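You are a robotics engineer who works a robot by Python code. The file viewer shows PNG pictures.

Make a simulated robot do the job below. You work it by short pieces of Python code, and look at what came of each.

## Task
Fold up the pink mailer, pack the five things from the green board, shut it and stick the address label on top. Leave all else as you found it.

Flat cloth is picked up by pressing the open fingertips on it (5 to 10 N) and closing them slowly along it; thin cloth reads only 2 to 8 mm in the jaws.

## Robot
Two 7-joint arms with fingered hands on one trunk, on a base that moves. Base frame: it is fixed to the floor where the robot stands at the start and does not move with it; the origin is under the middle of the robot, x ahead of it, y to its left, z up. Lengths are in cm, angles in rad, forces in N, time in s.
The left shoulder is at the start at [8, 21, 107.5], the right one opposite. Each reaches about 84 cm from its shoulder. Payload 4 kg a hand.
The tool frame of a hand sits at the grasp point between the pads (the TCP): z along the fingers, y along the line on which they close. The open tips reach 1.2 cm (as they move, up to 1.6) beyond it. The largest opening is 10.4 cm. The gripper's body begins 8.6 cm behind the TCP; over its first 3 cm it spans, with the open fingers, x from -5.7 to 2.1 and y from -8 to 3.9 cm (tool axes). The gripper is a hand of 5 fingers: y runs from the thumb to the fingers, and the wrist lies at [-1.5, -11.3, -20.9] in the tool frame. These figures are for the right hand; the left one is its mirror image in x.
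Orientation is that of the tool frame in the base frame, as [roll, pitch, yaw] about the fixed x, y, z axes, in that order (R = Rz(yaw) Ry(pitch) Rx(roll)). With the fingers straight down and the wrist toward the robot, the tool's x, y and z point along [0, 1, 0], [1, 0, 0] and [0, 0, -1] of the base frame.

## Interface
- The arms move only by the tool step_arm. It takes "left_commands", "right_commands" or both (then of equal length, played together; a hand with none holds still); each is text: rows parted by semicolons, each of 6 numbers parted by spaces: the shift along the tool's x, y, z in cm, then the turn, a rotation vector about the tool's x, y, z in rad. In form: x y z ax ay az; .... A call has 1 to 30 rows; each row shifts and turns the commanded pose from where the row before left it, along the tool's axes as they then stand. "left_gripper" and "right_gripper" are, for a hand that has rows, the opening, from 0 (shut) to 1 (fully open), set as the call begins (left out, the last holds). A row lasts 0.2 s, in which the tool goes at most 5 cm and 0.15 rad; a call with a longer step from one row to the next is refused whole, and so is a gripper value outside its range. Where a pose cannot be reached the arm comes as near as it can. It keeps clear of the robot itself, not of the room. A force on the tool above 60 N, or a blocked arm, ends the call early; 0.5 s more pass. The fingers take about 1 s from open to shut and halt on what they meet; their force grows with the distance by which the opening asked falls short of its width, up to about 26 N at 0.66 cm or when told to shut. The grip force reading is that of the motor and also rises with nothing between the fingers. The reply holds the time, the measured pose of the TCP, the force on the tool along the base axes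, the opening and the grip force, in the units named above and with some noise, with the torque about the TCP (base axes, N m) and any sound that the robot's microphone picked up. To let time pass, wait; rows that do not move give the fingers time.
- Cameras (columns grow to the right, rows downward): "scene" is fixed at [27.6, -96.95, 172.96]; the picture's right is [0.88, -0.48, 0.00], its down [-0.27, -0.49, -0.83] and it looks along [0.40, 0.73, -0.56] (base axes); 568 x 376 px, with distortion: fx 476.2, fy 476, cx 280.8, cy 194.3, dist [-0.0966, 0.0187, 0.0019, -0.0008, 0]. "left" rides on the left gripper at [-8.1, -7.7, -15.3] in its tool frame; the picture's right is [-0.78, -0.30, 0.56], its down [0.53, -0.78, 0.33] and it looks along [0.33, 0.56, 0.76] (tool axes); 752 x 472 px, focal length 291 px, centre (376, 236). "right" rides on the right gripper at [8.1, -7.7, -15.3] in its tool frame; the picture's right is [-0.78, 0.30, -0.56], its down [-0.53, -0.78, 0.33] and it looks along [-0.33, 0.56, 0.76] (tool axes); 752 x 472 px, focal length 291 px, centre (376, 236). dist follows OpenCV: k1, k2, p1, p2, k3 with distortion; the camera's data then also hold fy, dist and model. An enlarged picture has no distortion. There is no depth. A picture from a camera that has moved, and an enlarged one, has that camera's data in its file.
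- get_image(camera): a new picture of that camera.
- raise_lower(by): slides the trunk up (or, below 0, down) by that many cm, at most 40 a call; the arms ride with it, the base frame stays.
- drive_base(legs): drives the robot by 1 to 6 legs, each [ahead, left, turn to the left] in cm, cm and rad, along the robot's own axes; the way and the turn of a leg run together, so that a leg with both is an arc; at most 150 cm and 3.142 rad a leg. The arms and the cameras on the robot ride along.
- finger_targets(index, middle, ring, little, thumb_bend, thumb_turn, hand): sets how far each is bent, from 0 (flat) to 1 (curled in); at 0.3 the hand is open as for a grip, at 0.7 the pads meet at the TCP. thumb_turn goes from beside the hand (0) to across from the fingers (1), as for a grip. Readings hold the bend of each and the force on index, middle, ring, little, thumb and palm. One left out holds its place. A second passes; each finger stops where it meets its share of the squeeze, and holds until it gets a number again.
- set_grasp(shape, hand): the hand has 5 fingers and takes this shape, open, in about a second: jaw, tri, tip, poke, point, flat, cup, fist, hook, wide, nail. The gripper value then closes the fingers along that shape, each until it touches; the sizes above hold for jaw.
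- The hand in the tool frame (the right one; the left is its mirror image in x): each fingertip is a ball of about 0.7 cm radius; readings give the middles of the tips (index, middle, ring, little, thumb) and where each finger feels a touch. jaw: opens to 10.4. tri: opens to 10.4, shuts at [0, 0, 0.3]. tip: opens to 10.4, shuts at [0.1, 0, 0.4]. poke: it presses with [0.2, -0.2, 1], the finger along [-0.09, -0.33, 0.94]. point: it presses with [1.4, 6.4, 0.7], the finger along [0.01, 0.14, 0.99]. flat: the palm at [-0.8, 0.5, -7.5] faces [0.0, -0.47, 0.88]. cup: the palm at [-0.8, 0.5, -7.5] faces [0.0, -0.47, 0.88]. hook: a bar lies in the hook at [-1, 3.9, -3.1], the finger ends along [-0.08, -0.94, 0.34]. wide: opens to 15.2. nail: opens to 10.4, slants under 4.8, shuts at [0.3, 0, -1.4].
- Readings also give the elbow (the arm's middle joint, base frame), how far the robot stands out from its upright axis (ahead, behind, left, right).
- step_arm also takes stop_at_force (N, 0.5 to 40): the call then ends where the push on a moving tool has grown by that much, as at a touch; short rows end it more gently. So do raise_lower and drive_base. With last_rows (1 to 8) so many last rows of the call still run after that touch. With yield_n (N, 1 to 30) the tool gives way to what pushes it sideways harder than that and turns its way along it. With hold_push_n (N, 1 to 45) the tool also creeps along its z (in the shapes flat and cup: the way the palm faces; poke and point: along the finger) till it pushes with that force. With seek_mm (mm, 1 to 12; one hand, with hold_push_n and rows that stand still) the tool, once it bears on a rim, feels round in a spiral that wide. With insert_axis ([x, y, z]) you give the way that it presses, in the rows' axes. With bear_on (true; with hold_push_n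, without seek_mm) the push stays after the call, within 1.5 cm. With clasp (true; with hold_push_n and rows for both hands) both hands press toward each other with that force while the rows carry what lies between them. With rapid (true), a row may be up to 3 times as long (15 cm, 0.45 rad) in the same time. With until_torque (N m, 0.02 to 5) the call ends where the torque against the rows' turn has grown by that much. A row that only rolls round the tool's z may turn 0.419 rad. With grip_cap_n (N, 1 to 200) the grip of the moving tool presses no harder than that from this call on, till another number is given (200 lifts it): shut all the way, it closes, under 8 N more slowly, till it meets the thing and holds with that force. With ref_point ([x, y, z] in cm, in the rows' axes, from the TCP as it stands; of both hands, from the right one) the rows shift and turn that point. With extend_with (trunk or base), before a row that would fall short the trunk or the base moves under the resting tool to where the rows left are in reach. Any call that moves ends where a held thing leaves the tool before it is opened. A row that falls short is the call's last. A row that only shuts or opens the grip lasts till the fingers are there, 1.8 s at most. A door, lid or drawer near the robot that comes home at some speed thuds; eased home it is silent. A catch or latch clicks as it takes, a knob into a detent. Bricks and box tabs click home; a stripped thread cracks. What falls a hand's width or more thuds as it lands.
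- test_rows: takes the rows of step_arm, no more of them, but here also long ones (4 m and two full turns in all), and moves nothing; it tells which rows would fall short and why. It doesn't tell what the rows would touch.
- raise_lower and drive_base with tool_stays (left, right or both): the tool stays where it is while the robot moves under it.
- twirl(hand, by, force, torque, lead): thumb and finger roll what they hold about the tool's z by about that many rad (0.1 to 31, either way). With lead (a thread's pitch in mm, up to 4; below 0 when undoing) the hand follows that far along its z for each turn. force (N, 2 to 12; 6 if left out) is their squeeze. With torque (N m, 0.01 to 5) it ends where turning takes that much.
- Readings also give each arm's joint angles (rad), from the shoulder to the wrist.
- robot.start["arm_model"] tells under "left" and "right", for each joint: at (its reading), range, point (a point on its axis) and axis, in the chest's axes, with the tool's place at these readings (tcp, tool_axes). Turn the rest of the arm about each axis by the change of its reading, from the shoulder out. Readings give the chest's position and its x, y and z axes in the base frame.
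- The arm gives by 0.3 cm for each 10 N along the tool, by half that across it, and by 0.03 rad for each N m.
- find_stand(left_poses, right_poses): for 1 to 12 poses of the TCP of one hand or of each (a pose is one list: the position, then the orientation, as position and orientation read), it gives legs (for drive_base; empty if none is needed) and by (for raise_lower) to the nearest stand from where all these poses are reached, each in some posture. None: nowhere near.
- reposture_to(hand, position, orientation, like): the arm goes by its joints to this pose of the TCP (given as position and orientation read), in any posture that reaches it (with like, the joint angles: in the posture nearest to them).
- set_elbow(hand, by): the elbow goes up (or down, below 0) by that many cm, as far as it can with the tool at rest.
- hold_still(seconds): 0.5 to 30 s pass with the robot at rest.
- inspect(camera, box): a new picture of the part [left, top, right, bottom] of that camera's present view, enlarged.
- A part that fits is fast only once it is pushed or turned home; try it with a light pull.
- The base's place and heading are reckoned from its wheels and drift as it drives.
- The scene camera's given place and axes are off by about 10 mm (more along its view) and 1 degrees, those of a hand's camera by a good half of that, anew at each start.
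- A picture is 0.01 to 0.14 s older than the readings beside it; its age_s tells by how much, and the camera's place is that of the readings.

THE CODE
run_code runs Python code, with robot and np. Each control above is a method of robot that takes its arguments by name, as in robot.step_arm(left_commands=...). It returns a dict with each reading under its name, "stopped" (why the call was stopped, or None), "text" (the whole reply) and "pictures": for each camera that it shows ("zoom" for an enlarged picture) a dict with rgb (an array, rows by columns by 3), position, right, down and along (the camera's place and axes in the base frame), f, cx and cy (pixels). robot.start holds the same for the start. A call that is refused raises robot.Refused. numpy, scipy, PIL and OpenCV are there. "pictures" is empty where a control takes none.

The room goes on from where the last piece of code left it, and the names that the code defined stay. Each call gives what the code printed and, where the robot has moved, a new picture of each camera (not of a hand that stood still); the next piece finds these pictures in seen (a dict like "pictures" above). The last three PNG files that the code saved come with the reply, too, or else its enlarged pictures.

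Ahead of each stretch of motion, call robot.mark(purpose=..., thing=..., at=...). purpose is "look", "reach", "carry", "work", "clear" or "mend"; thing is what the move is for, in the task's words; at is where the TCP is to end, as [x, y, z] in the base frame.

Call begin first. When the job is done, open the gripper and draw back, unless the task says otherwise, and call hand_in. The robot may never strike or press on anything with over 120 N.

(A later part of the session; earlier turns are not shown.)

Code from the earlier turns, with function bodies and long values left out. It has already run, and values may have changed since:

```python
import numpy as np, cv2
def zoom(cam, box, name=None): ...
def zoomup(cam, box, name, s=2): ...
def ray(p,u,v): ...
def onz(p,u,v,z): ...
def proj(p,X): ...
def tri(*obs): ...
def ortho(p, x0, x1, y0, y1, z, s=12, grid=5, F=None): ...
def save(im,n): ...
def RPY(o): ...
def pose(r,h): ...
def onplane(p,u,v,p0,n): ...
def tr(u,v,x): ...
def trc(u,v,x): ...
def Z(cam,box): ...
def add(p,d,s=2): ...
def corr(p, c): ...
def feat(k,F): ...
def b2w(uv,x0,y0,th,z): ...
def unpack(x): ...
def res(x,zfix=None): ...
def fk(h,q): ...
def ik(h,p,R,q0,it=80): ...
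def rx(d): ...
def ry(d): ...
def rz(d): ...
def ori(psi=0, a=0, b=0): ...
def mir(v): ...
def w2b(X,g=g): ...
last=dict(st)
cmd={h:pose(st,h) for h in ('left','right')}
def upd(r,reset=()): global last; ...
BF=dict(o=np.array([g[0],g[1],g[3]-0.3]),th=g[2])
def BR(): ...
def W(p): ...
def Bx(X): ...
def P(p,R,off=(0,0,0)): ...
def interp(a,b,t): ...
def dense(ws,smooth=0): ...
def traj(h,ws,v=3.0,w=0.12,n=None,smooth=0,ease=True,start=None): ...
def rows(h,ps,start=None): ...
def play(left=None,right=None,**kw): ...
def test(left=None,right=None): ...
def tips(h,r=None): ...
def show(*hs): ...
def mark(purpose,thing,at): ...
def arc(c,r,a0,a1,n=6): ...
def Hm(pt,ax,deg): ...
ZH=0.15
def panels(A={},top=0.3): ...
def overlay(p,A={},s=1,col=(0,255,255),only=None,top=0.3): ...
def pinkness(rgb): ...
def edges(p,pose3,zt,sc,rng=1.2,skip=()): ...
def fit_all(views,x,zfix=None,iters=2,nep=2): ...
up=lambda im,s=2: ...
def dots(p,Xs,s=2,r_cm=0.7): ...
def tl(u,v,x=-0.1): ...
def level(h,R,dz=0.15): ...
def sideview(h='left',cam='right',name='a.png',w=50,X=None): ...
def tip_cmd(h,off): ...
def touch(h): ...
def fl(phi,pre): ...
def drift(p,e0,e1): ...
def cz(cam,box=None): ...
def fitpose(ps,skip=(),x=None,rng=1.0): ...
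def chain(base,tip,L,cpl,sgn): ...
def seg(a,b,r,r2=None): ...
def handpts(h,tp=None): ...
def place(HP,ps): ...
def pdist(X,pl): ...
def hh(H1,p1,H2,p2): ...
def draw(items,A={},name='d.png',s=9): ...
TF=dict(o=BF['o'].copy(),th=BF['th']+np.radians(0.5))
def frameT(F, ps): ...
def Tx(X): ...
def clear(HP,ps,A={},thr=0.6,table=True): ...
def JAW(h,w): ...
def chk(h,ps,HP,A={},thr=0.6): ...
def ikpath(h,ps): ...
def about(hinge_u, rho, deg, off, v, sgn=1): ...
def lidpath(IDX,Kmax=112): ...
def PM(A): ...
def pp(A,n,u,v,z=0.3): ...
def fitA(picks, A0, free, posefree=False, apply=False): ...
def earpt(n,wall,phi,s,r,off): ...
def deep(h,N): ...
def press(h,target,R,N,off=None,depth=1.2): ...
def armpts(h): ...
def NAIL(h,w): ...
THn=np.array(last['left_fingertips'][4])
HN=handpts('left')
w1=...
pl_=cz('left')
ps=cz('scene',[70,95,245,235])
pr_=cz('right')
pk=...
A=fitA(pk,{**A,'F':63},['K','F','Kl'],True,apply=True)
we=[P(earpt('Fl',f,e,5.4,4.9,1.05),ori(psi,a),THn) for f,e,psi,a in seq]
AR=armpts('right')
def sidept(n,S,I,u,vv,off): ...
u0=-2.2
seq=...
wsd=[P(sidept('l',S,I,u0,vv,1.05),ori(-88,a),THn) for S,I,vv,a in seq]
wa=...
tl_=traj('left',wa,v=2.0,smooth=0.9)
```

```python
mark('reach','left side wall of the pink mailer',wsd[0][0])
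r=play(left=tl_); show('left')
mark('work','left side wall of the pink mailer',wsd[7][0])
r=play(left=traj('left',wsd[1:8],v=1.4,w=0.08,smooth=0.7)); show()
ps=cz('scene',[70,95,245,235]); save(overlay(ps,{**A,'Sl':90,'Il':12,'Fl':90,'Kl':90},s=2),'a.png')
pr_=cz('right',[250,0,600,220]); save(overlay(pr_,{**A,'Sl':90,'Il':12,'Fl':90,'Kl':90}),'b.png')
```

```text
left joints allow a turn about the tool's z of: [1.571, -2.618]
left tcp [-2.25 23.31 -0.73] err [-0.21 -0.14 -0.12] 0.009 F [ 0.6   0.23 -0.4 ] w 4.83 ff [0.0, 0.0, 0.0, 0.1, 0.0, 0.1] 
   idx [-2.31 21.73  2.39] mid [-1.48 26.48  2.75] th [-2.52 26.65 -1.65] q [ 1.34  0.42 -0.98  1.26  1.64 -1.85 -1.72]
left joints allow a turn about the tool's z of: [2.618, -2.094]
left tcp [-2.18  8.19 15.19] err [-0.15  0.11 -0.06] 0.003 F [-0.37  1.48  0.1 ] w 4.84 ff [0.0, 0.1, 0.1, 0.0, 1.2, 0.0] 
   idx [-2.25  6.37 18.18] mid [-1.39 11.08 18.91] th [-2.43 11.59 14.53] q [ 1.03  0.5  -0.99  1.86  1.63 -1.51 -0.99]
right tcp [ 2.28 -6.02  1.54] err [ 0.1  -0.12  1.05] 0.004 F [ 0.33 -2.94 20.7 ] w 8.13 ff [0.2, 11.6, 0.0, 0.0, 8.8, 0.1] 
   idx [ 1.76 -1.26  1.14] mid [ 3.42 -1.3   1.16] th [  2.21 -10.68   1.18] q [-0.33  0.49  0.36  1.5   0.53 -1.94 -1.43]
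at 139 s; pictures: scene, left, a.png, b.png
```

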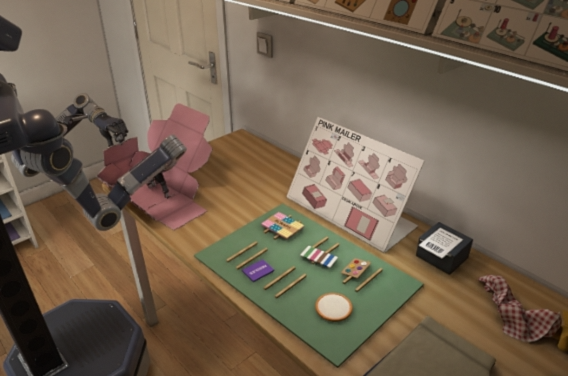

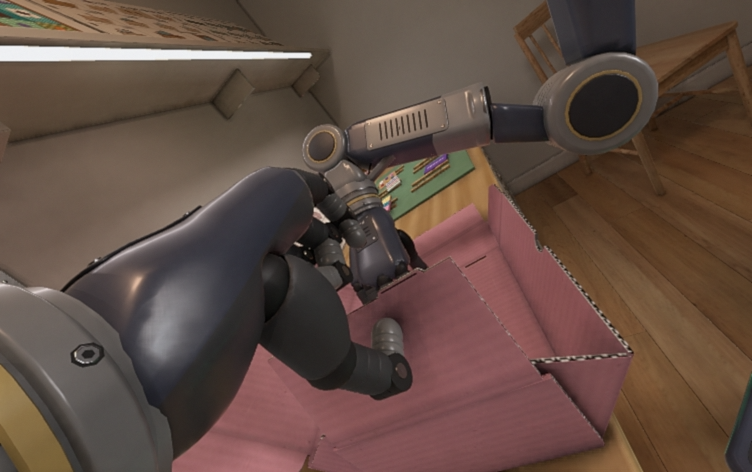

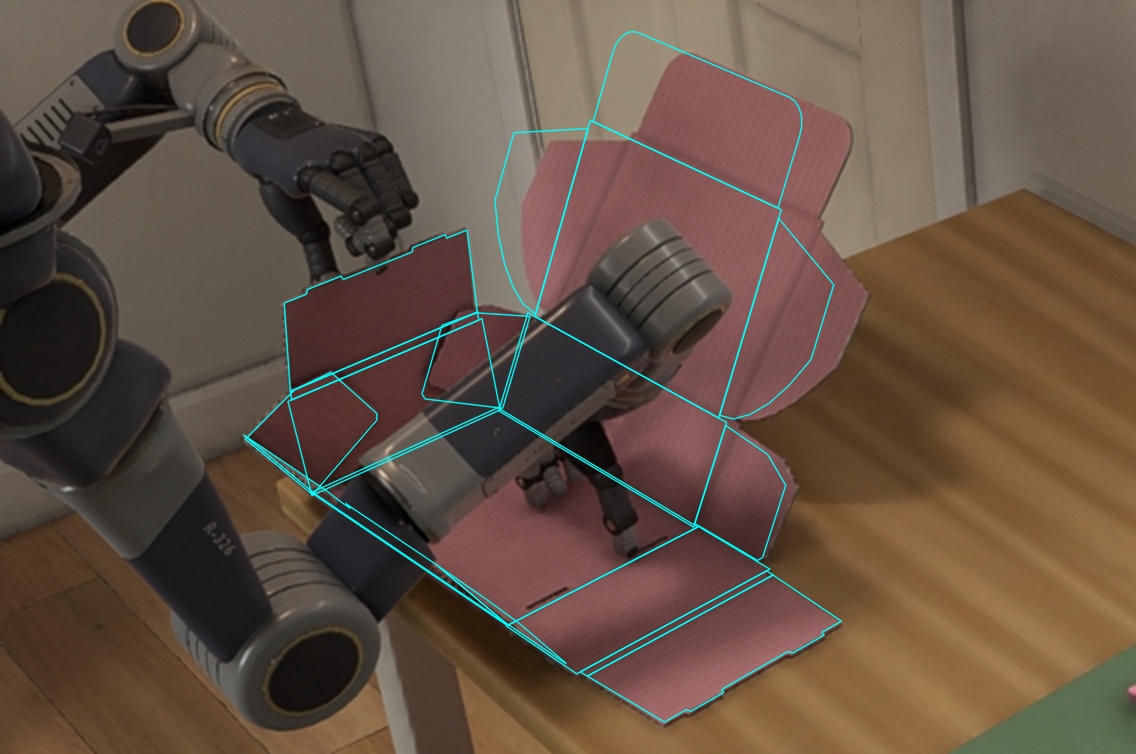

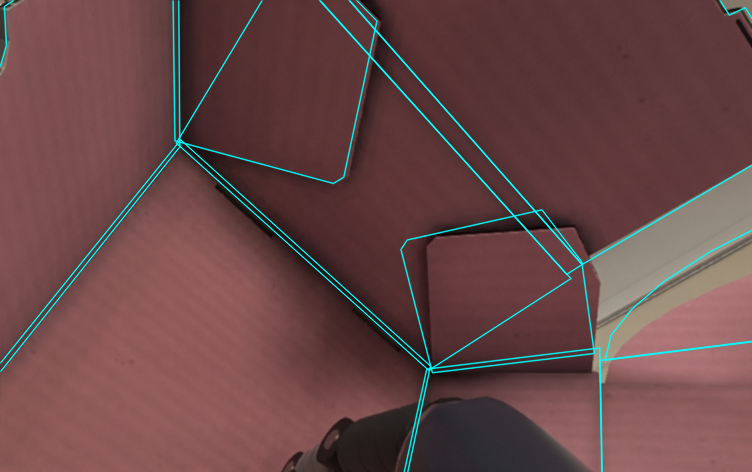

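```python
wsd=[P(sidept('l',90,I,u0,26.3,1.05),ori(-88,a),THn) for I,a in ((25,33),(40,31),(55,29),(70,27))]
print([hh(HN,w,AR,pose(last,'right'))[0] for w in wsd])
mark('work','left inner wall of the pink mailer',wsd[-1][0])
r=play(left=traj('left',wsd,v=0.5,w=0.08,smooth=0.5,ease=False),stop_at_force=6); show()
ps=cz('scene',[90,115,200,205]); save(overlay(ps,{**A,'K':50,'Sl':90,'Il':70,'Fl':90,'Kl':90},s=2),'a.png')
pr_=cz('right',[250,0,600,220]); save(pr_['rgb'],'b.png')
```

```text
[10.2, 8.4, 6.6, 4.9]
left joints allow a turn about the tool's z of: [2.793, -2.094]
left tcp [-2.17  2.57 11.72] err [-0.14 -0.    0.13] 0.008 F [0.31 0.64 2.8 ] w 4.88 ff [0.0, 0.1, 0.0, 0.0, 3.2, 0.1] 
   idx [-2.23  0.42 14.48] mid [-1.37  5.01 15.74] th [-2.4   5.99 11.61] q [ 0.88  0.5  -1.11  1.86  1.42 -1.36 -0.9 ]
right tcp [ 2.3  -6.01  1.53] err [ 0.12 -0.12  1.04] 0.008 F [ 0.07 -2.43 19.4 ] w 7.92 ff [0.0, 13.2, 0.0, 0.1, 6.6, 0.0] 
   idx [ 1.79 -1.25  1.16] mid [ 3.45 -1.3   1.18] th [  2.21 -10.81   1.17] q [-0.33  0.49  0.36  1.5   0.53 -1.94 -1.43]
at 142 s; pictures: scene, left, a.png, b.png
```

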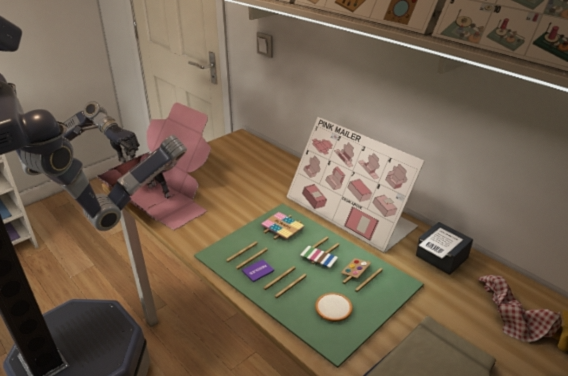

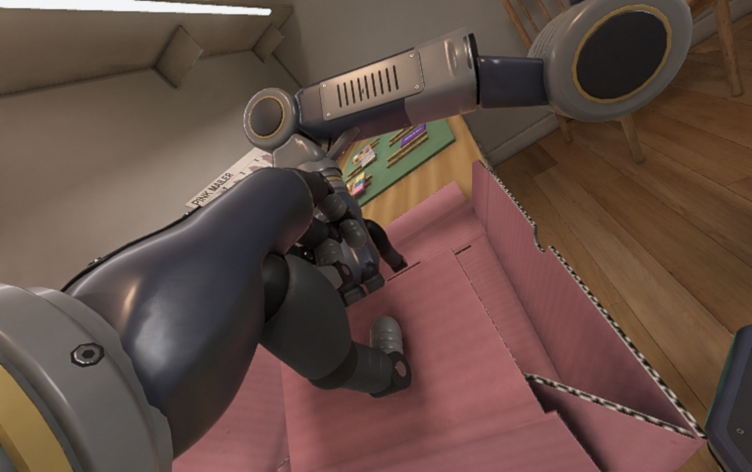

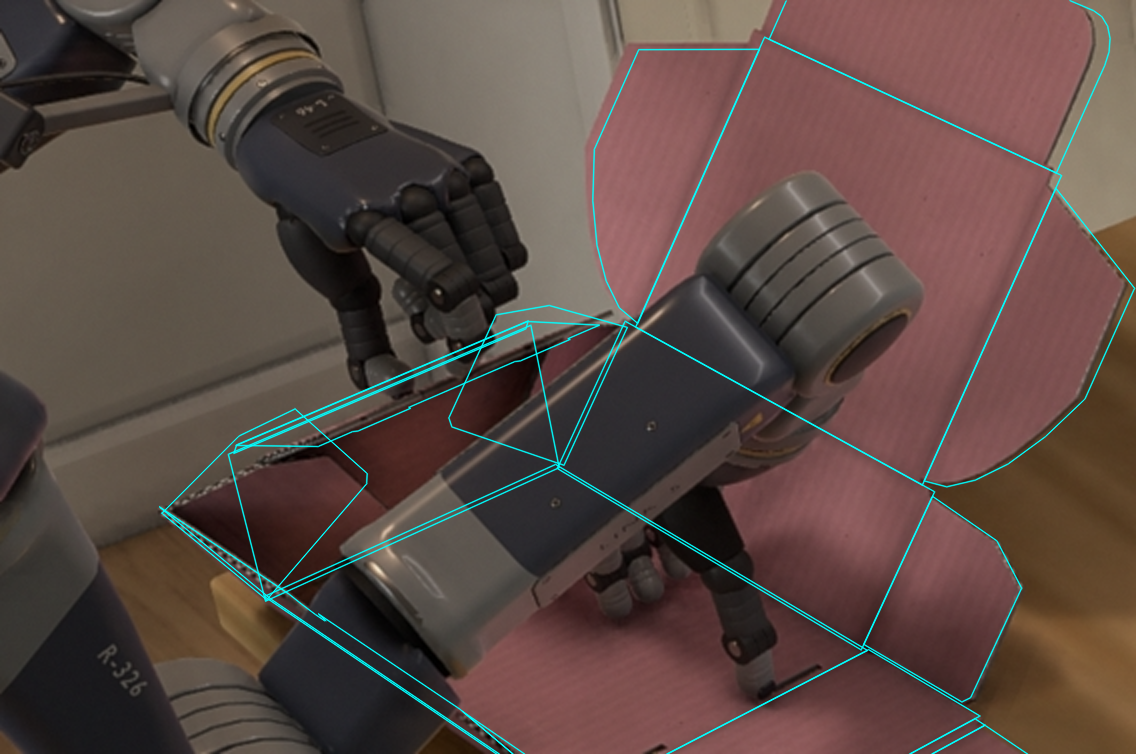

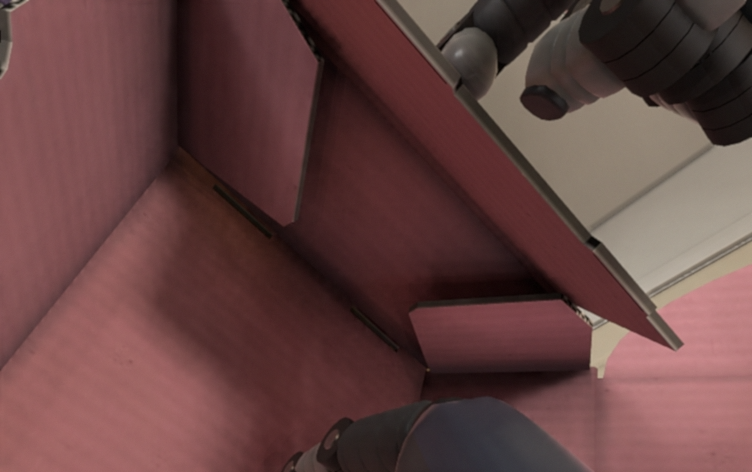

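```python
cmd['left']=pose(last,'left')
wr=[P(sidept('l',S,I,u0,26.3,1.05),ori(-88,a),THn) for S,I,a in ((88,50,30),(78,38,32),(62,34,34),(42,32,35))]
tl_=traj('left',wr,v=2.0,smooth=1)
mark('clear','left side wall of the pink mailer',wr[-1][0])
r=play(left=tl_); show('left')
ps=cz('scene',[70,95,245,235]); save(up(ps['rgb']),'a.png'); pr_=cz('right'); save(pr_['rgb'],'b.png')
```

```text
left joints allow a turn about the tool's z of: [2.269, -3.491]
left tcp [-2.03 17.11 11.77] err [ 0.01 -0.04 -0.3 ] 0.006 F [0.47 0.16 0.7 ] w 4.89 ff [0.1, 0.1, 0.0, 0.0, 0.1, 0.0] 
   idx [-2.07 15.32 14.78] mid [-1.24 20.05 15.45] th [-2.09 20.56 10.99] q [ 1.23  0.48 -0.95  1.71  1.71 -1.74 -1.21]
at 145 s; pictures: scene, left, a.png, b.png
```

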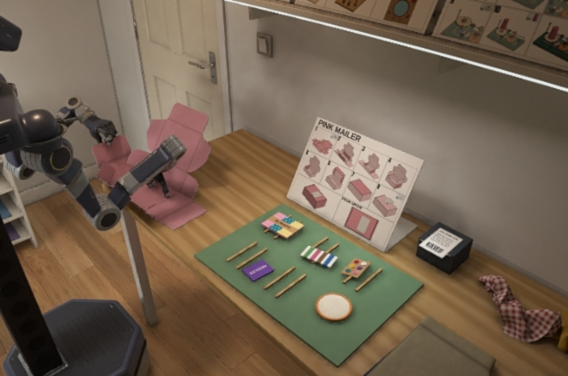

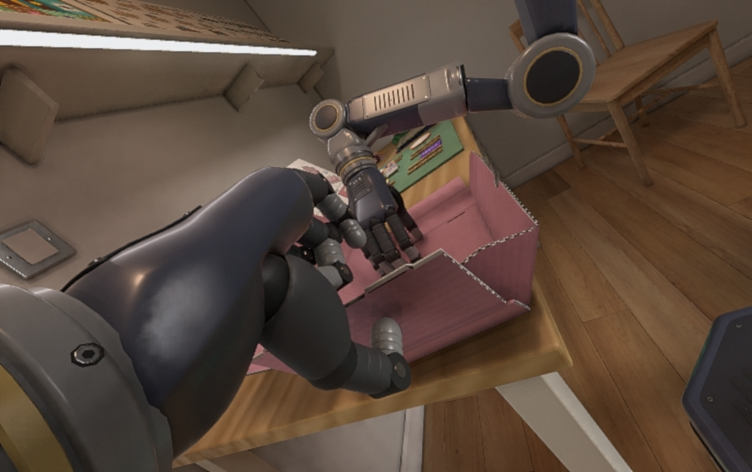

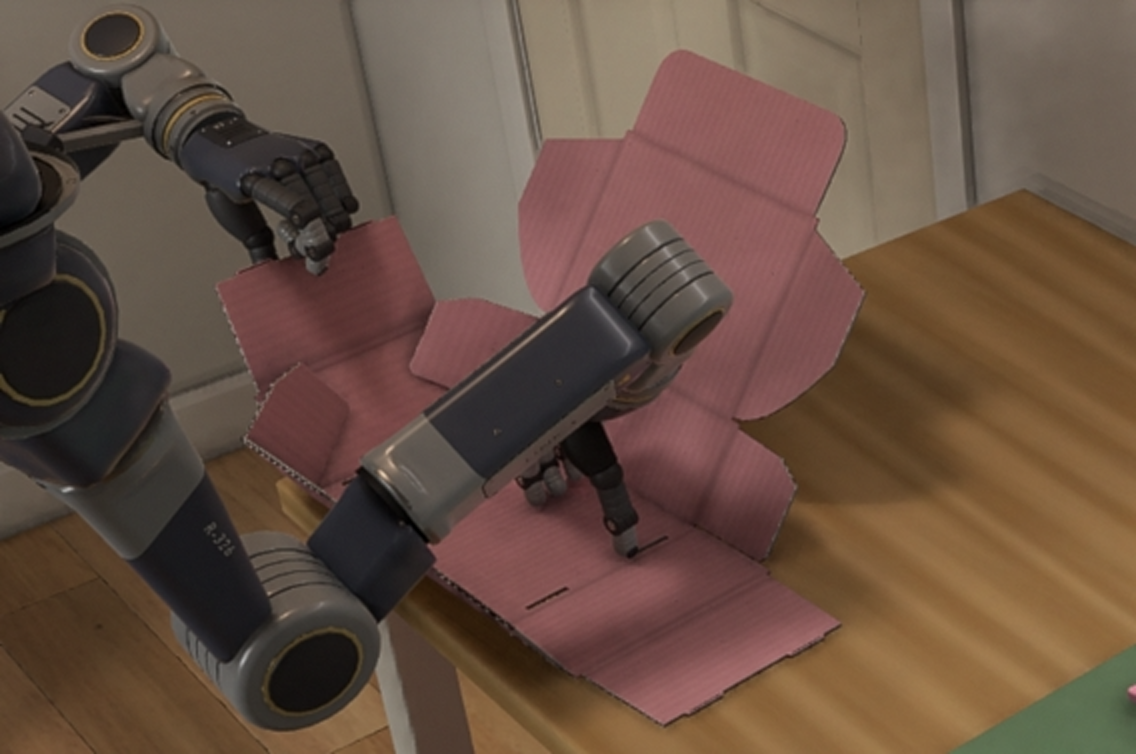

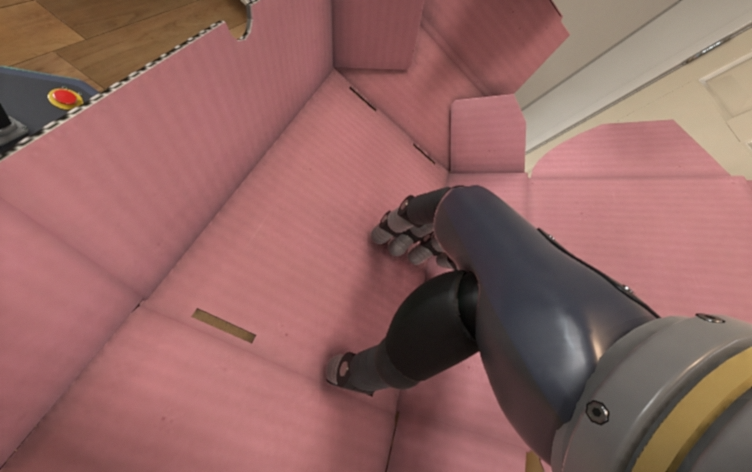

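```python
pk=[(ps,2,'Ir',7.04,-27.59,842,625),(ps,2,'Ir',-7.04,-27.59,665,724),(ps,2,'B',-4.03,-11.14,547,598),(ps,2,'Dl',27.11,17.44,547,140),(ps,2,'Dr',27.11,-17.44,865,290),(ps,2,'L',30.16,-10.7,818,216),(ps,2,'L',30.16,10.7,629,130),
(ps,2,'Il',-7.04,27.59,218,287),(ps,2,'Il',7.04,27.59,396,217),(ps,2,'Kl',13.48,18.66,438,302),(ps,2,'Fl',-13.48,18.66,301,363),(ps,2,'F',-15.28,11.55,245,441),(ps,2,'Kr',13.48,-18.66,796,488),
(pr_,1,'B',-4.03,-11.14,224,326),(pr_,1,'B',-4.03,11.14,363,98),(pr_,1,'B',4.03,11.14,424,153),(pr_,1,'Kl',13.48,18.66,515,94),(pr_,1,'Sl',7.72,19.5,489,90)]
A=fitA(pk,{**A,'K':52,'Sl':47,'Il':35},['K','F','Kl','Fl','Sl','Il','Dl'],True,apply=True)
HJ=handpts('left',JAW('left',10.35)); cmd['left']=pose(last,'left')
for psi in (-10,-25):
  for uu in (-6.5,-5.5,-4.8):
    pi_=P([uu,4,1.3],ori(psi,0)); print(psi,uu,{k:v for k,v in clear(HJ,pi_,{**A,'F':90},1.0).items()})
print(Tx(W([-11,5,0])),Tx(BF['o']),np.degrees(BF['th']-TF['th']))
```

```text
{'K': 49.3, 'F': 61.8, 'Kl': 72.3, 'Fl': 67.9, 'Sl': 49.1, 'Il': 30.3, 'Dl': 6.1} [-0.25  0.17  1.06] res cm [0.48 0.28 0.1  0.34 0.21 0.36 0.47 0.24 0.15 0.09 0.21 0.54 0.26 0.23 0.42 0.44 0.18 1.94]
-10 -6.5 {'B-midtip': -0.1, 'B-idxtip': -0.1, 'B-ringtip': 0.3, 'tab-midtip': 0.1, 'tab-idxtip': 0.2, 'tab-ringtip': 0.5}
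-10 -5.5 {'B-midtip': -0.1, 'B-idxtip': -0.1, 'B-ringtip': 0.3, 'F-th': 0.3, 'tab-midtip': 0.1, 'tab-idxtip': 0.2, 'tab-ringtip': 0.5}
-10 -4.8 {'B-midtip': -0.1, 'B-idxtip': -0.1, 'B-ringtip': 0.3, 'F-th': -0.4, 'tab-midtip': 0.1, 'tab-idxtip': 0.2, 'tab-ringtip': 0.5}
-25 -6.5 {'B-midtip': -0.1, 'B-idxtip': -0.1, 'B-ringtip': 0.3, 'tab-midtip': 0.1, 'tab-idxtip': 0.2, 'tab-ringtip': 0.5}
-25 -5.5 {'B-midtip': -0.1, 'B-idxtip': -0.1, 'B-ringtip': 0.3, 'F-th': 0.0, 'tab-midtip': 0.1, 'tab-idxtip': 0.2, 'tab-ringtip': 0.5}
-25 -4.8 {'B-midtip': -0.1, 'B-idxtip': -0.1, 'B-ringtip': 0.3, 'F-th': -0.6, 'F-thtip': 0.9, 'tab-thtip': 0.8, 'tab-midtip': 0.1, 'tab-idxtip': 0.2, 'tab-ringtip': 0.5}
[-22.23  16.74   0.  ] [-10.76  12.94   0.  ] 6.096871907981261
at 145 s; pictures: none, as the robot has not moved
```

```python
A=fitA(pk[:-1],A,['K','F','Kl','Fl','Sl','Il','Dl'],True,apply=True)
p0=Bx(cmd['left'][0]); Rl=BR().T@cmd['left'][1]
wl0=traj('left',[P(p0+[-1.5,0,5.5],ori(-82,30))],v=2.0)
Ri=ori(-18,0)
wl=[P([-8,10,17.5],ori(-50,14)),P([-9.3,4.8,12],Ri),P([-9.0,4.5,5.5],Ri),P([-6.6,4.2,3.2],Ri),P([-5.5,4,2.3],Ri)]
n=22
tl_=traj('left',wl,smooth=1.5,start=wl0[-1],n=n); print(len(traj('left',wl,v=2.5,start=wl0[-1])))
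chk('left',[wl0[-1]]+tl_,HJ,A,0.8)
c0=Bx(cmd['right'][0]); HRb=handpts('right')
wr=[P(c0+[-0.5,-1,7],ori(86,2)),P([3,-18,11],ori(82,8)),P([8,-28,8],ori(80,14))]
tr_=traj('right',wr,smooth=2,n=14); chk('right',tr_[2:],HRb,A,0.8)
print([hh(HJ,a,HRb,b)[0] for a,b in zip(tl_,tr_+[tr_[-1]]*8)]); test(wl0+tl_,tr_)
```

```text
{'K': 51.4, 'F': 58.6, 'Kl': 63.0, 'Fl': 67.1, 'Sl': 48.5, 'Il': 21.4, 'Dl': 7.9} [ 0.24 -0.24 -1.07] res cm [0.21 0.08 0.07 0.03 0.2  0.29 0.21 0.05 0.05 0.09 0.1  0.33 0.08 0.17 0.17 0.16 0.25]
16
1 {'Il-thtip': 0.8}
2 {'Il-thtip': 0.2}
3 {'Il-thtip': 0.2}
20 {'F-th': -0.4, 'F-thtip': -0.1}
21 {'F-th': -0.9, 'F-thtip': -0.6}
22 {'F-th': -1.0, 'F-thtip': -0.9}
[16.4, 14.8, 13.3, 13.3, 14.2, 15.3, 16.5, 18.0, 19.7, 21.6, 23.4, 25.2, 26.7, 27.4, 27.0, 26.8, 26.5, 26.4, 26.3, 25.7, 25.2, 24.9]
left_commands left hand would fall short: row 15, 16, 17, 18, 19, 20, 21 (row 15: the arm would meet the robot's body; short by 0.9 cm and 0.07 rad; another posture of the arm reaches the last pose; with extend_with the robot looks for a place from which the rows are in reach)
left fingertips at the last pose, as now bent (base frame): [[51.4, 55.5, 81.8], [47.9, 56.5, 85.1], [47.5, 58.1, 85.9], [47.4, 59.2, 86.6], [45.0, 55.7, 81.8]]
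right_commands every row is in reach
right fingertips at the last pose, as now bent (base frame): [[69.6, 33.6, 86.9], [71.3, 33.8, 86.9], [73.0, 34.0, 87.3], [74.5, 33.9, 88.7], [71.4, 24.5, 84.8]]
at 145 s; pictures: scene
```

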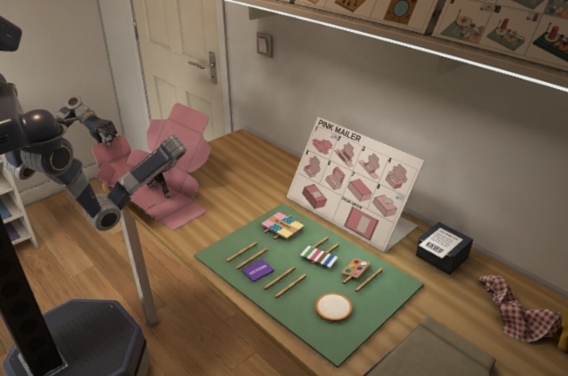

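```python
fw=np.array(last['chest axes'][0])
def tshift(h,ws,back=0,upz=0):
    ps_=[(p+fw*back-[0,0,upz],R) for p,R in ws]
    t=robot.test_rows(**{h+'_commands':rows(h,ps_)})['text'].split('\n')[0]; return 'ok' if 'every row' in t else t[:130]
FI=np.array([1.24,9.61,-2.48])
rE=[P([8,-28,8],ori(80,14)),P([13,-16.8,3.3],ori(76,14),FI),P([3.6,-11.5,5.9],ori(62,2),FI),P([-12,-20,6],ori(45,10),FI),P([-11,-17,4.5],ori(35,10),FI),P([-3,-11,5.5],ori(60,10),FI),P([2,-13,12],ori(20,20),FI),P([9,-12,8.6],ori(10,18),FI),P([5.5,-12,8],ori(10,33),FI)]
lR=[P([-2,16,13],ori(-90,0)),P([-2,9,9],ori(-90,0)),P([-2,11.5,2.6],ori(-90,0))]
for back,upz in ((0,0),(0,7),(5,0),(5,5),(8,3)):
    print(back,upz,'\n L',tshift('left',wl0[-1:]+wl+[P([-5.3,4,1.3],Ri),P([-9,4,16],Ri)]+lR,back,upz),'\n R',tshift('right',rE,back,upz))
```

```text
0 0 
 L left hand would fall short: row 3, 4, 9, 10, 11 (row 3: the arm would meet the robot's body; short by 7.1 cm and 0.576 rad; anothe 
 R right hand would fall short: row 8 (row 8: joint 3, 5 at its end (1 is at the shoulder); short by 0.5 cm and 0.017 rad; another po
0 7 
 L ok 
 R ok
5 0 
 L ok 
 R ok
5 5 
 L ok 
 R right hand would fall short: row 2 (row 2: joint 4 at its end (1 is at the shoulder); short by 1.9 cm and 0.017 rad; another postu
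8 3 
 L ok 
 R right hand would fall short: row 2 (row 2: joint 4 at its end (1 is at the shoulder); short by 6.0 cm and 0.035 rad; another postu
at 145 s; pictures: scene
```

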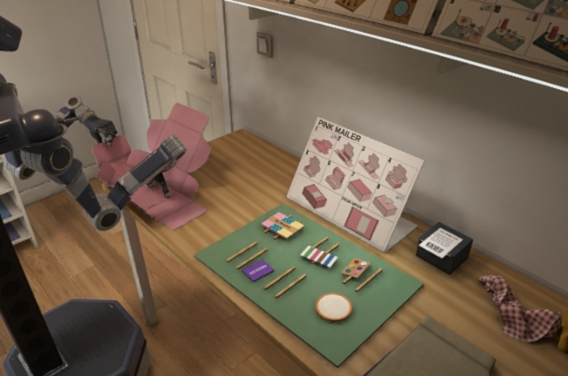

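```python
mark('reach','pink mailer',W([-5.3,4,1.3]))
r=upd(robot.raise_lower(by=7),('left','right')); show()
r=upd(robot.set_grasp(shape='jaw',hand='left'))
wl=[P([-5,13,19.5],ori(-65,20)),P([-8.5,8,17.5],ori(-42,8)),P([-9.6,4.8,12],Ri),P([-9.4,4.5,5.5],Ri),P([-6.8,4.2,3.4],Ri),P([-5.5,4,2.3],Ri)]
tl_=traj('left',wl,smooth=1.5,n=22); chk('left',tl_[:18],HJ,A,0.8)
wr=[P([3,-16,11],ori(82,8)),P([8,-28,9],ori(78,14))]
tr_=traj('right',wr,smooth=2,n=14); chk('right',tr_,HRb,A,0.8); test(tl_,tr_)
```

```text
left tcp [-1.84 17.31 18.72] err [0. 0. 0.] 0.000 F [ 0.6  -0.09  0.1 ] w 4.89 ff [0.1, 0.0, 0.0, 0.2, 0.0, 0.0] 
   idx [-1.89 15.53 21.73] mid [-1.06 20.25 22.39] th [-1.91 20.75 17.93] q [ 1.25  0.48 -0.98  1.71  1.72 -1.73 -1.21]
right tcp [ 2.17 -5.92  7.44] err [0. 0. 0.] 0.000 F [0.25 0.45 0.4 ] w 8.21 ff [0.0, 0.1, 0.0, 0.1, 0.0, 0.1] 
   idx [ 1.65 -1.17  7.  ] mid [ 3.34 -1.13  7.02] th [  2.07 -10.72   7.16] q [-0.34  0.48  0.36  1.49  0.51 -1.93 -1.43]
left_commands every row is in reach
left fingertips at the last pose, as now bent (base frame): [[54.0, 54.9, 80.2], [54.0, 56.6, 80.0], [54.0, 58.3, 80.4], [53.8, 59.8, 82.3], [42.1, 55.6, 80.3]]
right_commands every row is in reach
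right fingertips at the last pose, as now bent (base frame): [[69.7, 33.7, 87.8], [71.4, 33.9, 87.8], [73.1, 34.0, 88.2], [74.6, 33.8, 89.7], [71.2, 24.5, 85.6]]
at 148 s; pictures: scene, right, left
```

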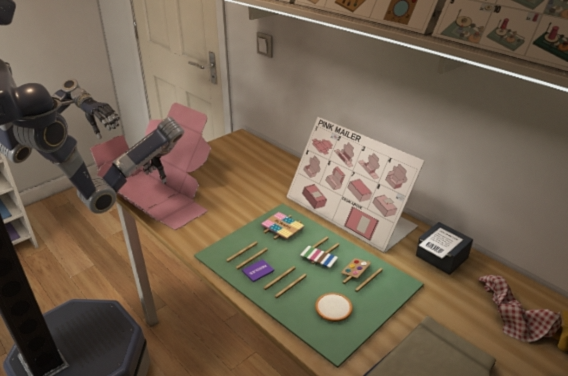

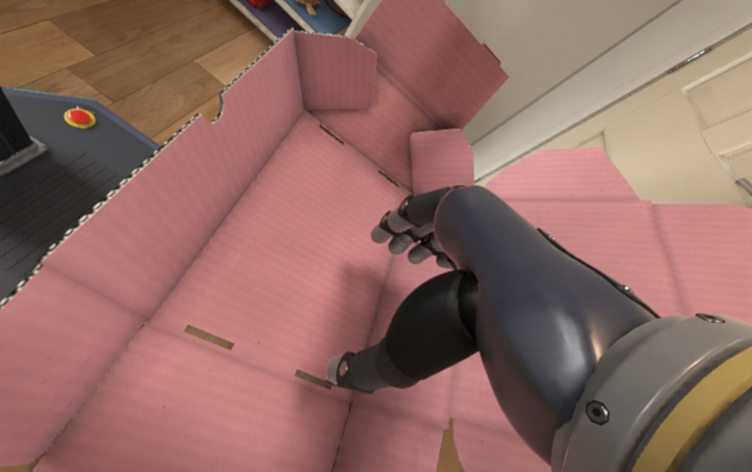

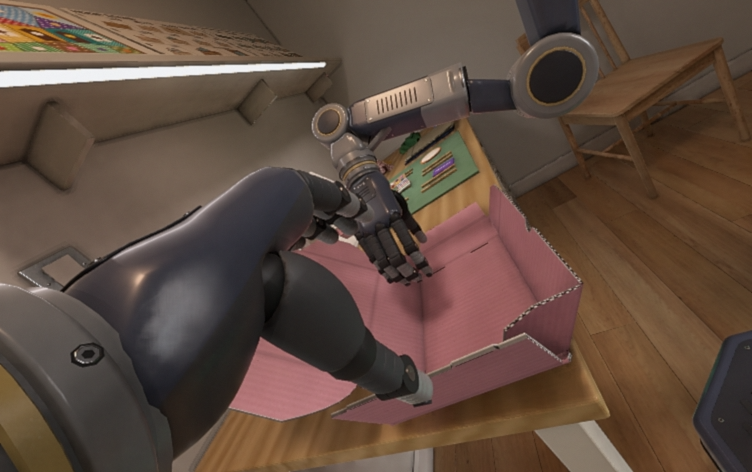

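```python
Ri=ori(-15,-4); ML=np.array(last['left_fingertips'][1])
for uf in (-4.2,-3.6,-3.0): print(uf,clear(HJ,P([uf,3.5,0.97],Ri,ML),A,1.2))
uf=-3.7
wl=[P([-5,13,19.5],ori(-65,20)),P([-8.5,8,17.5],ori(-42,8)),P([uf-0.3,3.8,11],Ri,ML),P([uf,3.5,2.0],Ri,ML)]
tl_=traj('left',wl,smooth=1.5,n=18); chk('left',tl_,HJ,A,0.6)
r=play(tl_,tr_); show()
r=press('left',[uf,3.5,0.95],Ri,18,ML)
r=upd(robot.set_grasp(shape='flat',hand='right')); r=upd(robot.hold_still(seconds=0.5)); print(last['right_fingertips'],last['right_bend'])
ps=cz('scene',[70,95,265,245]); save(up(ps['rgb']),'a.png')
```

```text
-4.2 {'B-midtip': -0.1, 'B-idxtip': -0.0, 'B-ringtip': 0.3, 'F-th': 0.7, 'tab-midtip': 0.2, 'tab-idxtip': 0.2, 'tab-ringtip': 0.6}
-3.6 {'B-midtip': -0.1, 'B-idxtip': -0.0, 'B-ringtip': 0.3, 'F-th': 0.2, 'tab-midtip': 0.2, 'tab-idxtip': 0.2, 'tab-ringtip': 0.6}
-3.0 {'B-midtip': -0.1, 'B-idxtip': -0.0, 'B-ringtip': 0.3, 'F-th': -0.3, 'tab-midtip': 0.2, 'tab-idxtip': 0.2, 'tab-ringtip': 0.6}
left joints allow a turn about the tool's z of: [4.363, 0.0]|right joints allow a turn about the tool's z of: [4.887, -1.396]
left tcp [-9.33  3.82  2.82] err [-0.06 -0.07  0.04] 0.008 F [ 0.15  0.79 -0.2 ] w 9.48 ff [0.0, 0.0, 0.0, 0.0, 0.1, 0.0] 
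   idx [-3.84  1.69  2.26] mid [-3.4   3.42  1.94] th [-15.09   5.36   3.22] q [ 0.58 -0.48 -1.05  2.02 -0.51 -1.18  0.16]
right tcp [  8.01 -28.01   9.03] err [ 0.01 -0.01  0.03] 0.004 F [-0.15 -0.48  0.1 ] w 8.21 ff [0.0, 0.1, 0.1, 0.0, 0.0, 0.0] 
   idx [  8.41 -23.29   9.77] mid [ 10.07 -23.58   9.81] th [  7.04 -32.5    7.58] q [ 0.43  0.77  0.13  0.94  0.8  -1.97 -1.73]
STOP: stopped in row 5 (left hand): the force on the tool changed by as much as was asked; the commanded pose now lies on the row's line, as far along as the tool got
left joints allow a turn about the tool's z of: [4.363, 0.0]|stopped in row 5 (left hand): the force on the tool changed by as much as was asked; the commanded pose now lies on the row's line, as far along as the tool got
left joints allow a turn about the tool's z of: [4.363, 0.0]
left tcp [-9.06  3.8   1.56] err [0. 0. 0.] 0.000 F [-3.08  1.19 15.5 ] w 9.41 ff [0.0, 15.7, 0.0, 0.1, 0.1, 0.0] 
   idx [-3.53  1.7   1.21] mid [-3.13  3.34  1.09] th [-14.83   5.3    1.75] q [ 0.54 -0.5  -0.98  1.99 -0.51 -1.07  0.17]
[[1.19, 9.63, -2.49], [-1.02, 10.58, -1.96], [-3.3, 9.83, -2.45], [-5.49, 7.62, -3.58], [4.13, 5.62, -4.68]] [0.0, 0.0, 0.0, 0.0, 0.32, 0.0]
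at 160 s; pictures: scene, right, left, a.png
```

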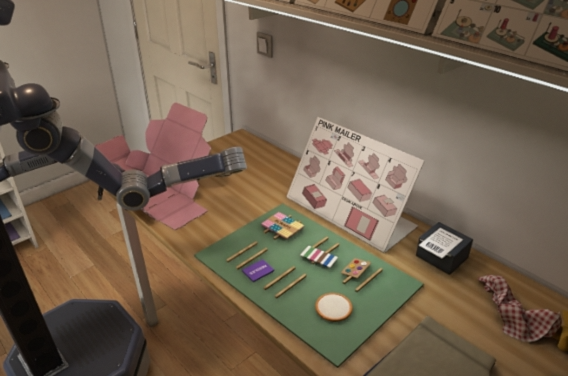

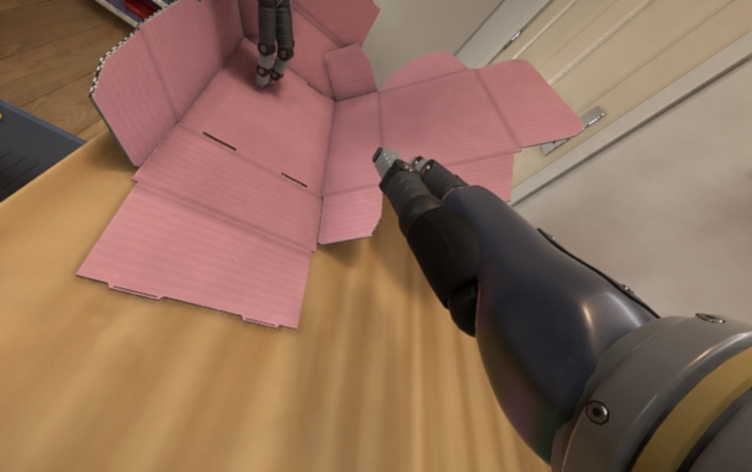

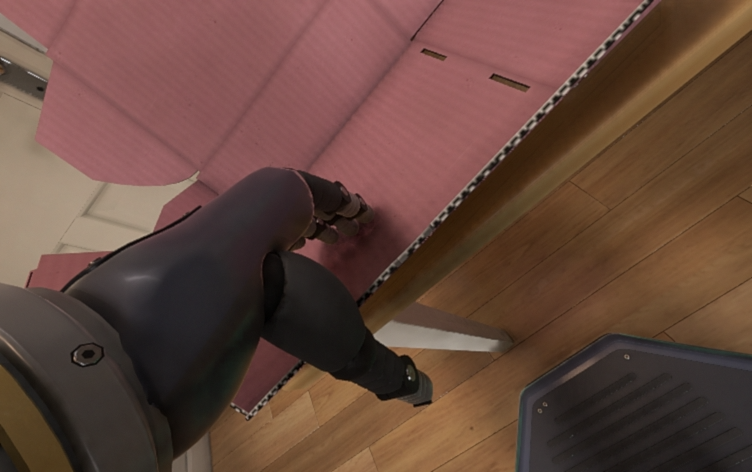

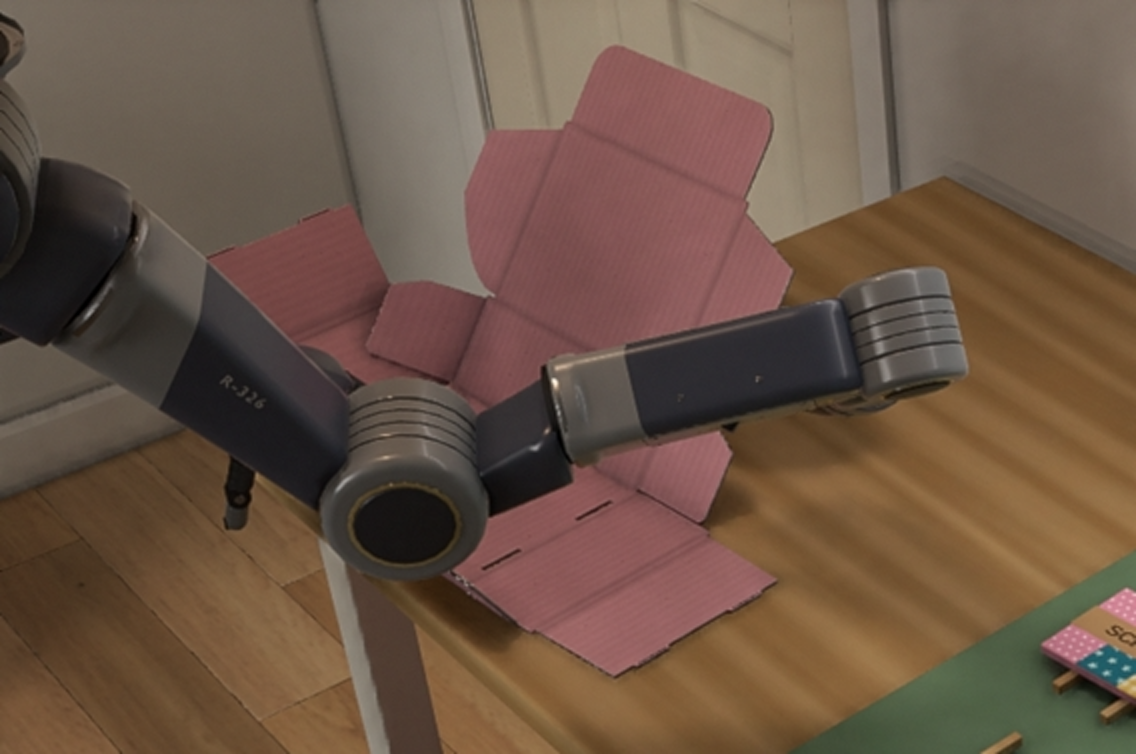

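```python
pr_=cz('right'); pl_=cz('left')
pk=[(ps,2,'Ir',7.04,-27.59,777,581),(ps,2,'Ir',-7.04,-27.59,616,674),(ps,2,'B',-4.03,-11.14,502,559),(ps,2,'B',4.03,-11.14,594,511),(ps,2,'Dl',27.11,17.44,493,130),(ps,2,'Dr',27.11,-17.44,793,271),(ps,2,'L',30.16,-10.7,748,203),(ps,2,'L',30.16,10.7,567,122),(ps,2,'Il',7.04,27.59,353,207),(ps,2,'Kl',13.48,18.66,392,285),
(pr_,1,'B',-4.03,-11.14,219,141),(pr_,1,'B',4.03,-11.14,294,180),(pr_,1,'Ir',-7.04,-27.59,77,274),(pr_,1,'Ir',7.04,-27.59,298,327),(pr_,1,'Fr',-13.48,-18.66,91,94),(pr_,1,'L',30.16,-10.7,521,151),
(pl_,1,'B',-4.03,-11.14,510,82),(pl_,1,'B',4.03,-11.14,434,54),(pl_,1,'F',-15.28,11.55,247,417)]
A=fitA(pk,A,['K','F','Kl'],True,apply=True)
def handpts_flat(h):
    S,N=handpts(h); keep=~np.isin(N,['th','thtip']); tp=np.array(last[h+'_fingertips'][4],float); sg=1 if h=='right' else -1; tp[0]*=sg
    T=np.array(seg([1.2,-3.3,-10],[3.2,0.6,-8.2],1.5,1.3)+seg([3.2,0.6,-8.2],tp,1.05,0.85)); T[:,0]*=sg
    return np.vstack([S[keep],T]),np.r_[N[keep],['th']*len(T)]
HFr=handpts_flat('right'); FI=np.array(last['right_fingertips'][0]); cmd['right']=pose(last,'right')
seq=((51,-24,4.6,5.7,76,12),(58,0,4.5,5.3,74,10),(72,15,4.5,5.3,70,6),(78,40,4.6,5.3,62,2),(76,70,4.7,5.3,54,0),(70,100,4.7,5.3,50,-2),(62,130,4.7,5.4,46,-6))
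wk=[P(earpt('Kr',k,f,s,r_,0.9),ori(psi,a),FI) for k,f,s,r_,psi,a in seq]
chk('right',wk,HFr,[{**A,'K':k,'Kr':max(f,0)} for k,f,*_ in seq],0.6)
AL=armpts('left'); print([hh(HFr,w,AL,pose(last,'left'))[0] for w in wk]); print([np.round(Bx(w[0]+w[1]@FI),1) for w in wk])
t0=Bx(wk[0][0]+wk[0][1]@FI)
wa=[P(t0+[0.3,-4.5,4],ori(77,13),FI),P(t0+[0.4,-3,0.6],ori(76,12),FI),wk[0]]
tr_=traj('right',wa,v=2.2,smooth=1); chk('right',tr_,HFr,A,0.6); test(right=tr_+wk)
```

```text
{'K': 52.3, 'F': 57.8, 'Kl': 60.7} [-0.24 -0.23  0.83] res cm [0.06 0.16 0.07 0.03 0.23 0.1  0.14 0.12 0.13 0.07 0.19 0.19 0.26 0.34 0.32 0.17 0.45 0.39 0.29]
0 {'Kr-th': 0.5, 'Kr-idx': 0.2}
1 {'Kr-idx': -0.8, 'Kr-idxtip': -0.8}
2 {'Kr-idx': -0.5, 'Kr-idxtip': -0.5}
3 {'Kr-idx': -0.1, 'Kr-idxtip': -0.1}
4 {'Kr-idx': 0.3, 'Kr-idxtip': 0.0}
5 {'Kr-midtip': 0.3, 'Kr-idxtip': 0.0}
6 {'Kr-midtip': -0.7, 'Kr-idxtip': 0.0, 'Kr-ringtip': 0.4}
[22.8, 21.7, 20.5, 18.6, 16.1, 13.2, 10.8]
[array([ 13. , -16.4,   1.7]), array([ 10.8, -16.8,   3.5]), array([  8.6, -16.9,   4.6]), array([  5.9, -16.2,   5.2]), array([  4.3, -14.2,   5.8]), array([  4.2, -11.5,   6.4]), array([ 5.7, -8.8,  6.5])]
8 {'Kr-th': 0.5, 'Kr-idx': 0.3}
right_commands every row is in reach
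right fingertips at the last pose, as now bent (base frame): [[62.7, 46.6, 84.4], [65.1, 46.5, 83.7], [66.9, 44.9, 84.3], [68.0, 42.1, 85.7], [58.6, 44.5, 87.0]]
at 163 s; pictures: scene
```

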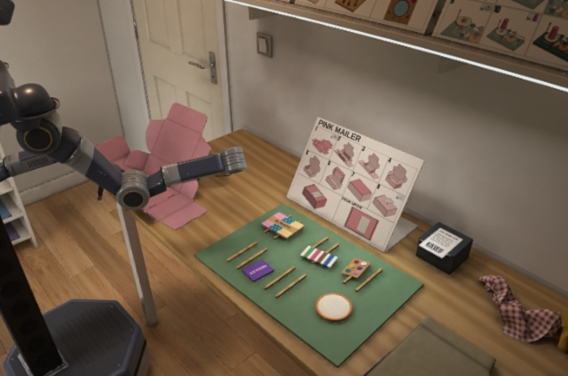

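```python
seq=((52,-24,4.9,5.7,76,12),(58,0,4.6,5.3,74,10),(72,15,4.5,5.3,70,6),(78,40,4.6,5.3,62,2),(76,70,4.7,5.3,54,0),(70,100,4.7,5.3,50,-2),(63,122,4.7,5.4,46,-6))
wk=[P(earpt('Kr',k,f,s,r_,0.9),ori(psi,a),FI) for k,f,s,r_,psi,a in seq]; t0=Bx(wk[0][0]+wk[0][1]@FI)
wa=[P(t0+[0.3,-4.5,4],ori(77,13),FI),P(t0+[0.4,-3,0.6],ori(76,12),FI),wk[0]]
mark('reach','back right ear of the pink mailer',wk[0][0])
r=play(right=traj('right',wa,v=2.2,smooth=1)); show('right')
mark('work','back right ear of the pink mailer',wk[-1][0])
r=play(right=traj('right',wk[1:],v=1.3,w=0.09,smooth=0.7)); show()
A['Kr']=60
seq=((58,-22,4.6,5.3,52,8),(62,0,4.6,5.2,52,8),(78,15,4.6,5.2,54,6),(84,40,4.6,5.2,60,4),(82,70,4.7,5.2,72,2),(76,100,4.7,5.2,84,0),(68,126,4.7,5.3,92,-2))
FM=np.array(last['right_fingertips'][1])
wf=[P(earpt('Fr',k,f,s,r_,0.9),ori(psi,a),FM) for k,f,s,r_,psi,a in seq]
chk('right',wf,HFr,[{**A,'F':k,'Fr':max(f,0)} for k,f,*_ in seq],0.6); print([hh(HFr,w,AL,pose(last,'left'))[0] for w in wf])
```

```text
right joints allow a turn about the tool's z of: [3.84, -0.175]
right tcp [ 12.3  -25.35  -2.26] err [ 0.15 -0.04  0.1 ] 0.003 F [ 1.58 -0.32  0.8 ] w 0.0 ff [0.0, 0.0, 0.1, 0.0, 0.1, 0.0] 
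   idx [ 13.3  -16.43   2.17] mid [ 15.69 -15.95   1.85] th [  9.55 -20.05   3.51] q [ 0.38  0.9   0.09  0.36  0.74 -1.55 -1.97]
right joints allow a turn about the tool's z of: [2.269, -2.967]
left tcp [-8.87  4.19  1.72] err [-0.08  0.03  0.97] 0.007 F [-4.87  0.57 17.8 ] w 9.58 ff [0.1, 18.2, 0.0, 0.1, 0.1, 0.1] 
   idx [-3.36  2.02  1.41] mid [-2.96  3.75  1.18] th [-14.62   5.76   1.87] q [ 0.53 -0.51 -0.97  1.99 -0.52 -1.06  0.17]
right tcp [ -0.46 -17.51   5.1 ] err [ 0.24 -0.15 -0.06] 0.005 F [-0.16 -0.16 -0.3 ] w 0.0 ff [0.0, 1.2, 0.0, 0.1, 0.0, 0.0] 
   idx [ 5.46 -9.75  6.26] mid [  7.84 -10.75   5.78] th [  0.9  -10.43   9.23] q [ 0.17  0.19  0.02  1.77  0.47 -1.68 -0.96]
1 {'Fr-ringtip': -0.5, 'Fr-ring': 0.2, 'Fr-midtip': 0.1, 'Fr-mid': 0.5}
2 {'Fr-midtip': 0.1, 'Fr-ringtip': -0.7}
3 {'Fr-midtip': 0.0, 'Fr-ringtip': 0.0}
4 {'Fr-midtip': -0.1}
5 {'Fr-midtip': -0.1, 'Fr-idxtip': 0.2}
6 {'Fr-midtip': -0.1, 'Fr-idxtip': -0.4}
[17.1, 17.0, 16.8, 16.2, 14.2, 11.6, 9.3]
at 170 s; pictures: scene, right
```

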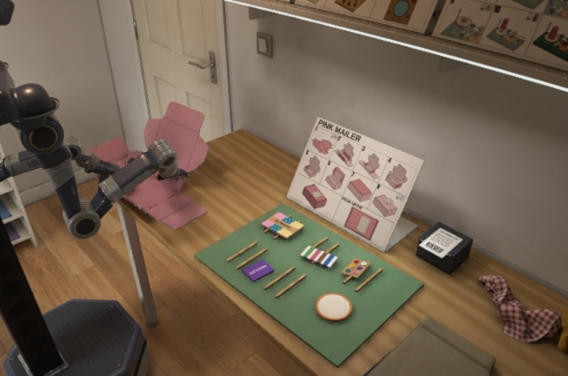

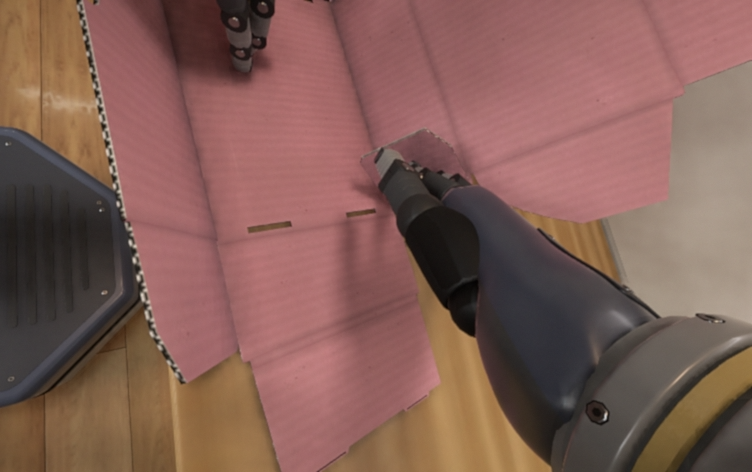

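```python
cmd['right']=pose(last,'right')
seq=((58,-22,4.7,5.0,32,6),(62,0,4.7,5.0,32,6),(78,15,4.7,5.0,38,5),(84,40,4.7,5.1,52,4),(82,70,4.7,5.2,68,2),(76,100,4.7,5.2,82,0),(68,124,4.7,5.3,92,-2))
wf=[P(earpt('Fr',k,f,s,r_,0.9),ori(psi,a),FM) for k,f,s,r_,psi,a in seq]
chk('right',wf,HFr,[{**A,'F':k,'Fr':max(f,0)} for k,f,*_ in seq],0.6)
t0=Bx(wf[0][0]+wf[0][1]@FM); print(t0)
wa=[P([5.2,-15.5,6.8],ori(46,-4),FM),P([1,-21,7],ori(44,0),FM),P([-9,-23,6],ori(38,4),FM),P(t0+[-1.6,-3.5,1],ori(33,6),FM),wf[0]]
tr_=traj('right',wa,v=2.6,smooth=1.2); chk('right',tr_[2:],HFr,A,0.6); test(right=tr_+wf)
```

```text
1 {'Fr-ring': 0.5, 'Fr-midtip': -0.0, 'Fr-ringtip': -0.7}
2 {'Fr-midtip': 0.0, 'Fr-ringtip': -0.2}
3 {'Fr-midtip': -0.0, 'Fr-ringtip': 0.3}
4 {'Fr-midtip': -0.1}
5 {'Fr-midtip': -0.1, 'Fr-idxtip': 0.1}
6 {'Fr-midtip': -0.1, 'Fr-idxtip': -0.3}
[-12.44 -15.85   2.7 ]
0 {'Kr-midtip': 0.1}
right_commands every row is in reach
right fingertips at the last pose, as now bent (base frame): [[50.8, 41.0, 84.7], [52.5, 42.8, 84.3], [54.8, 42.9, 84.9], [57.6, 41.7, 86.2], [49.4, 36.5, 87.4]]
at 173 s; pictures: scene
```

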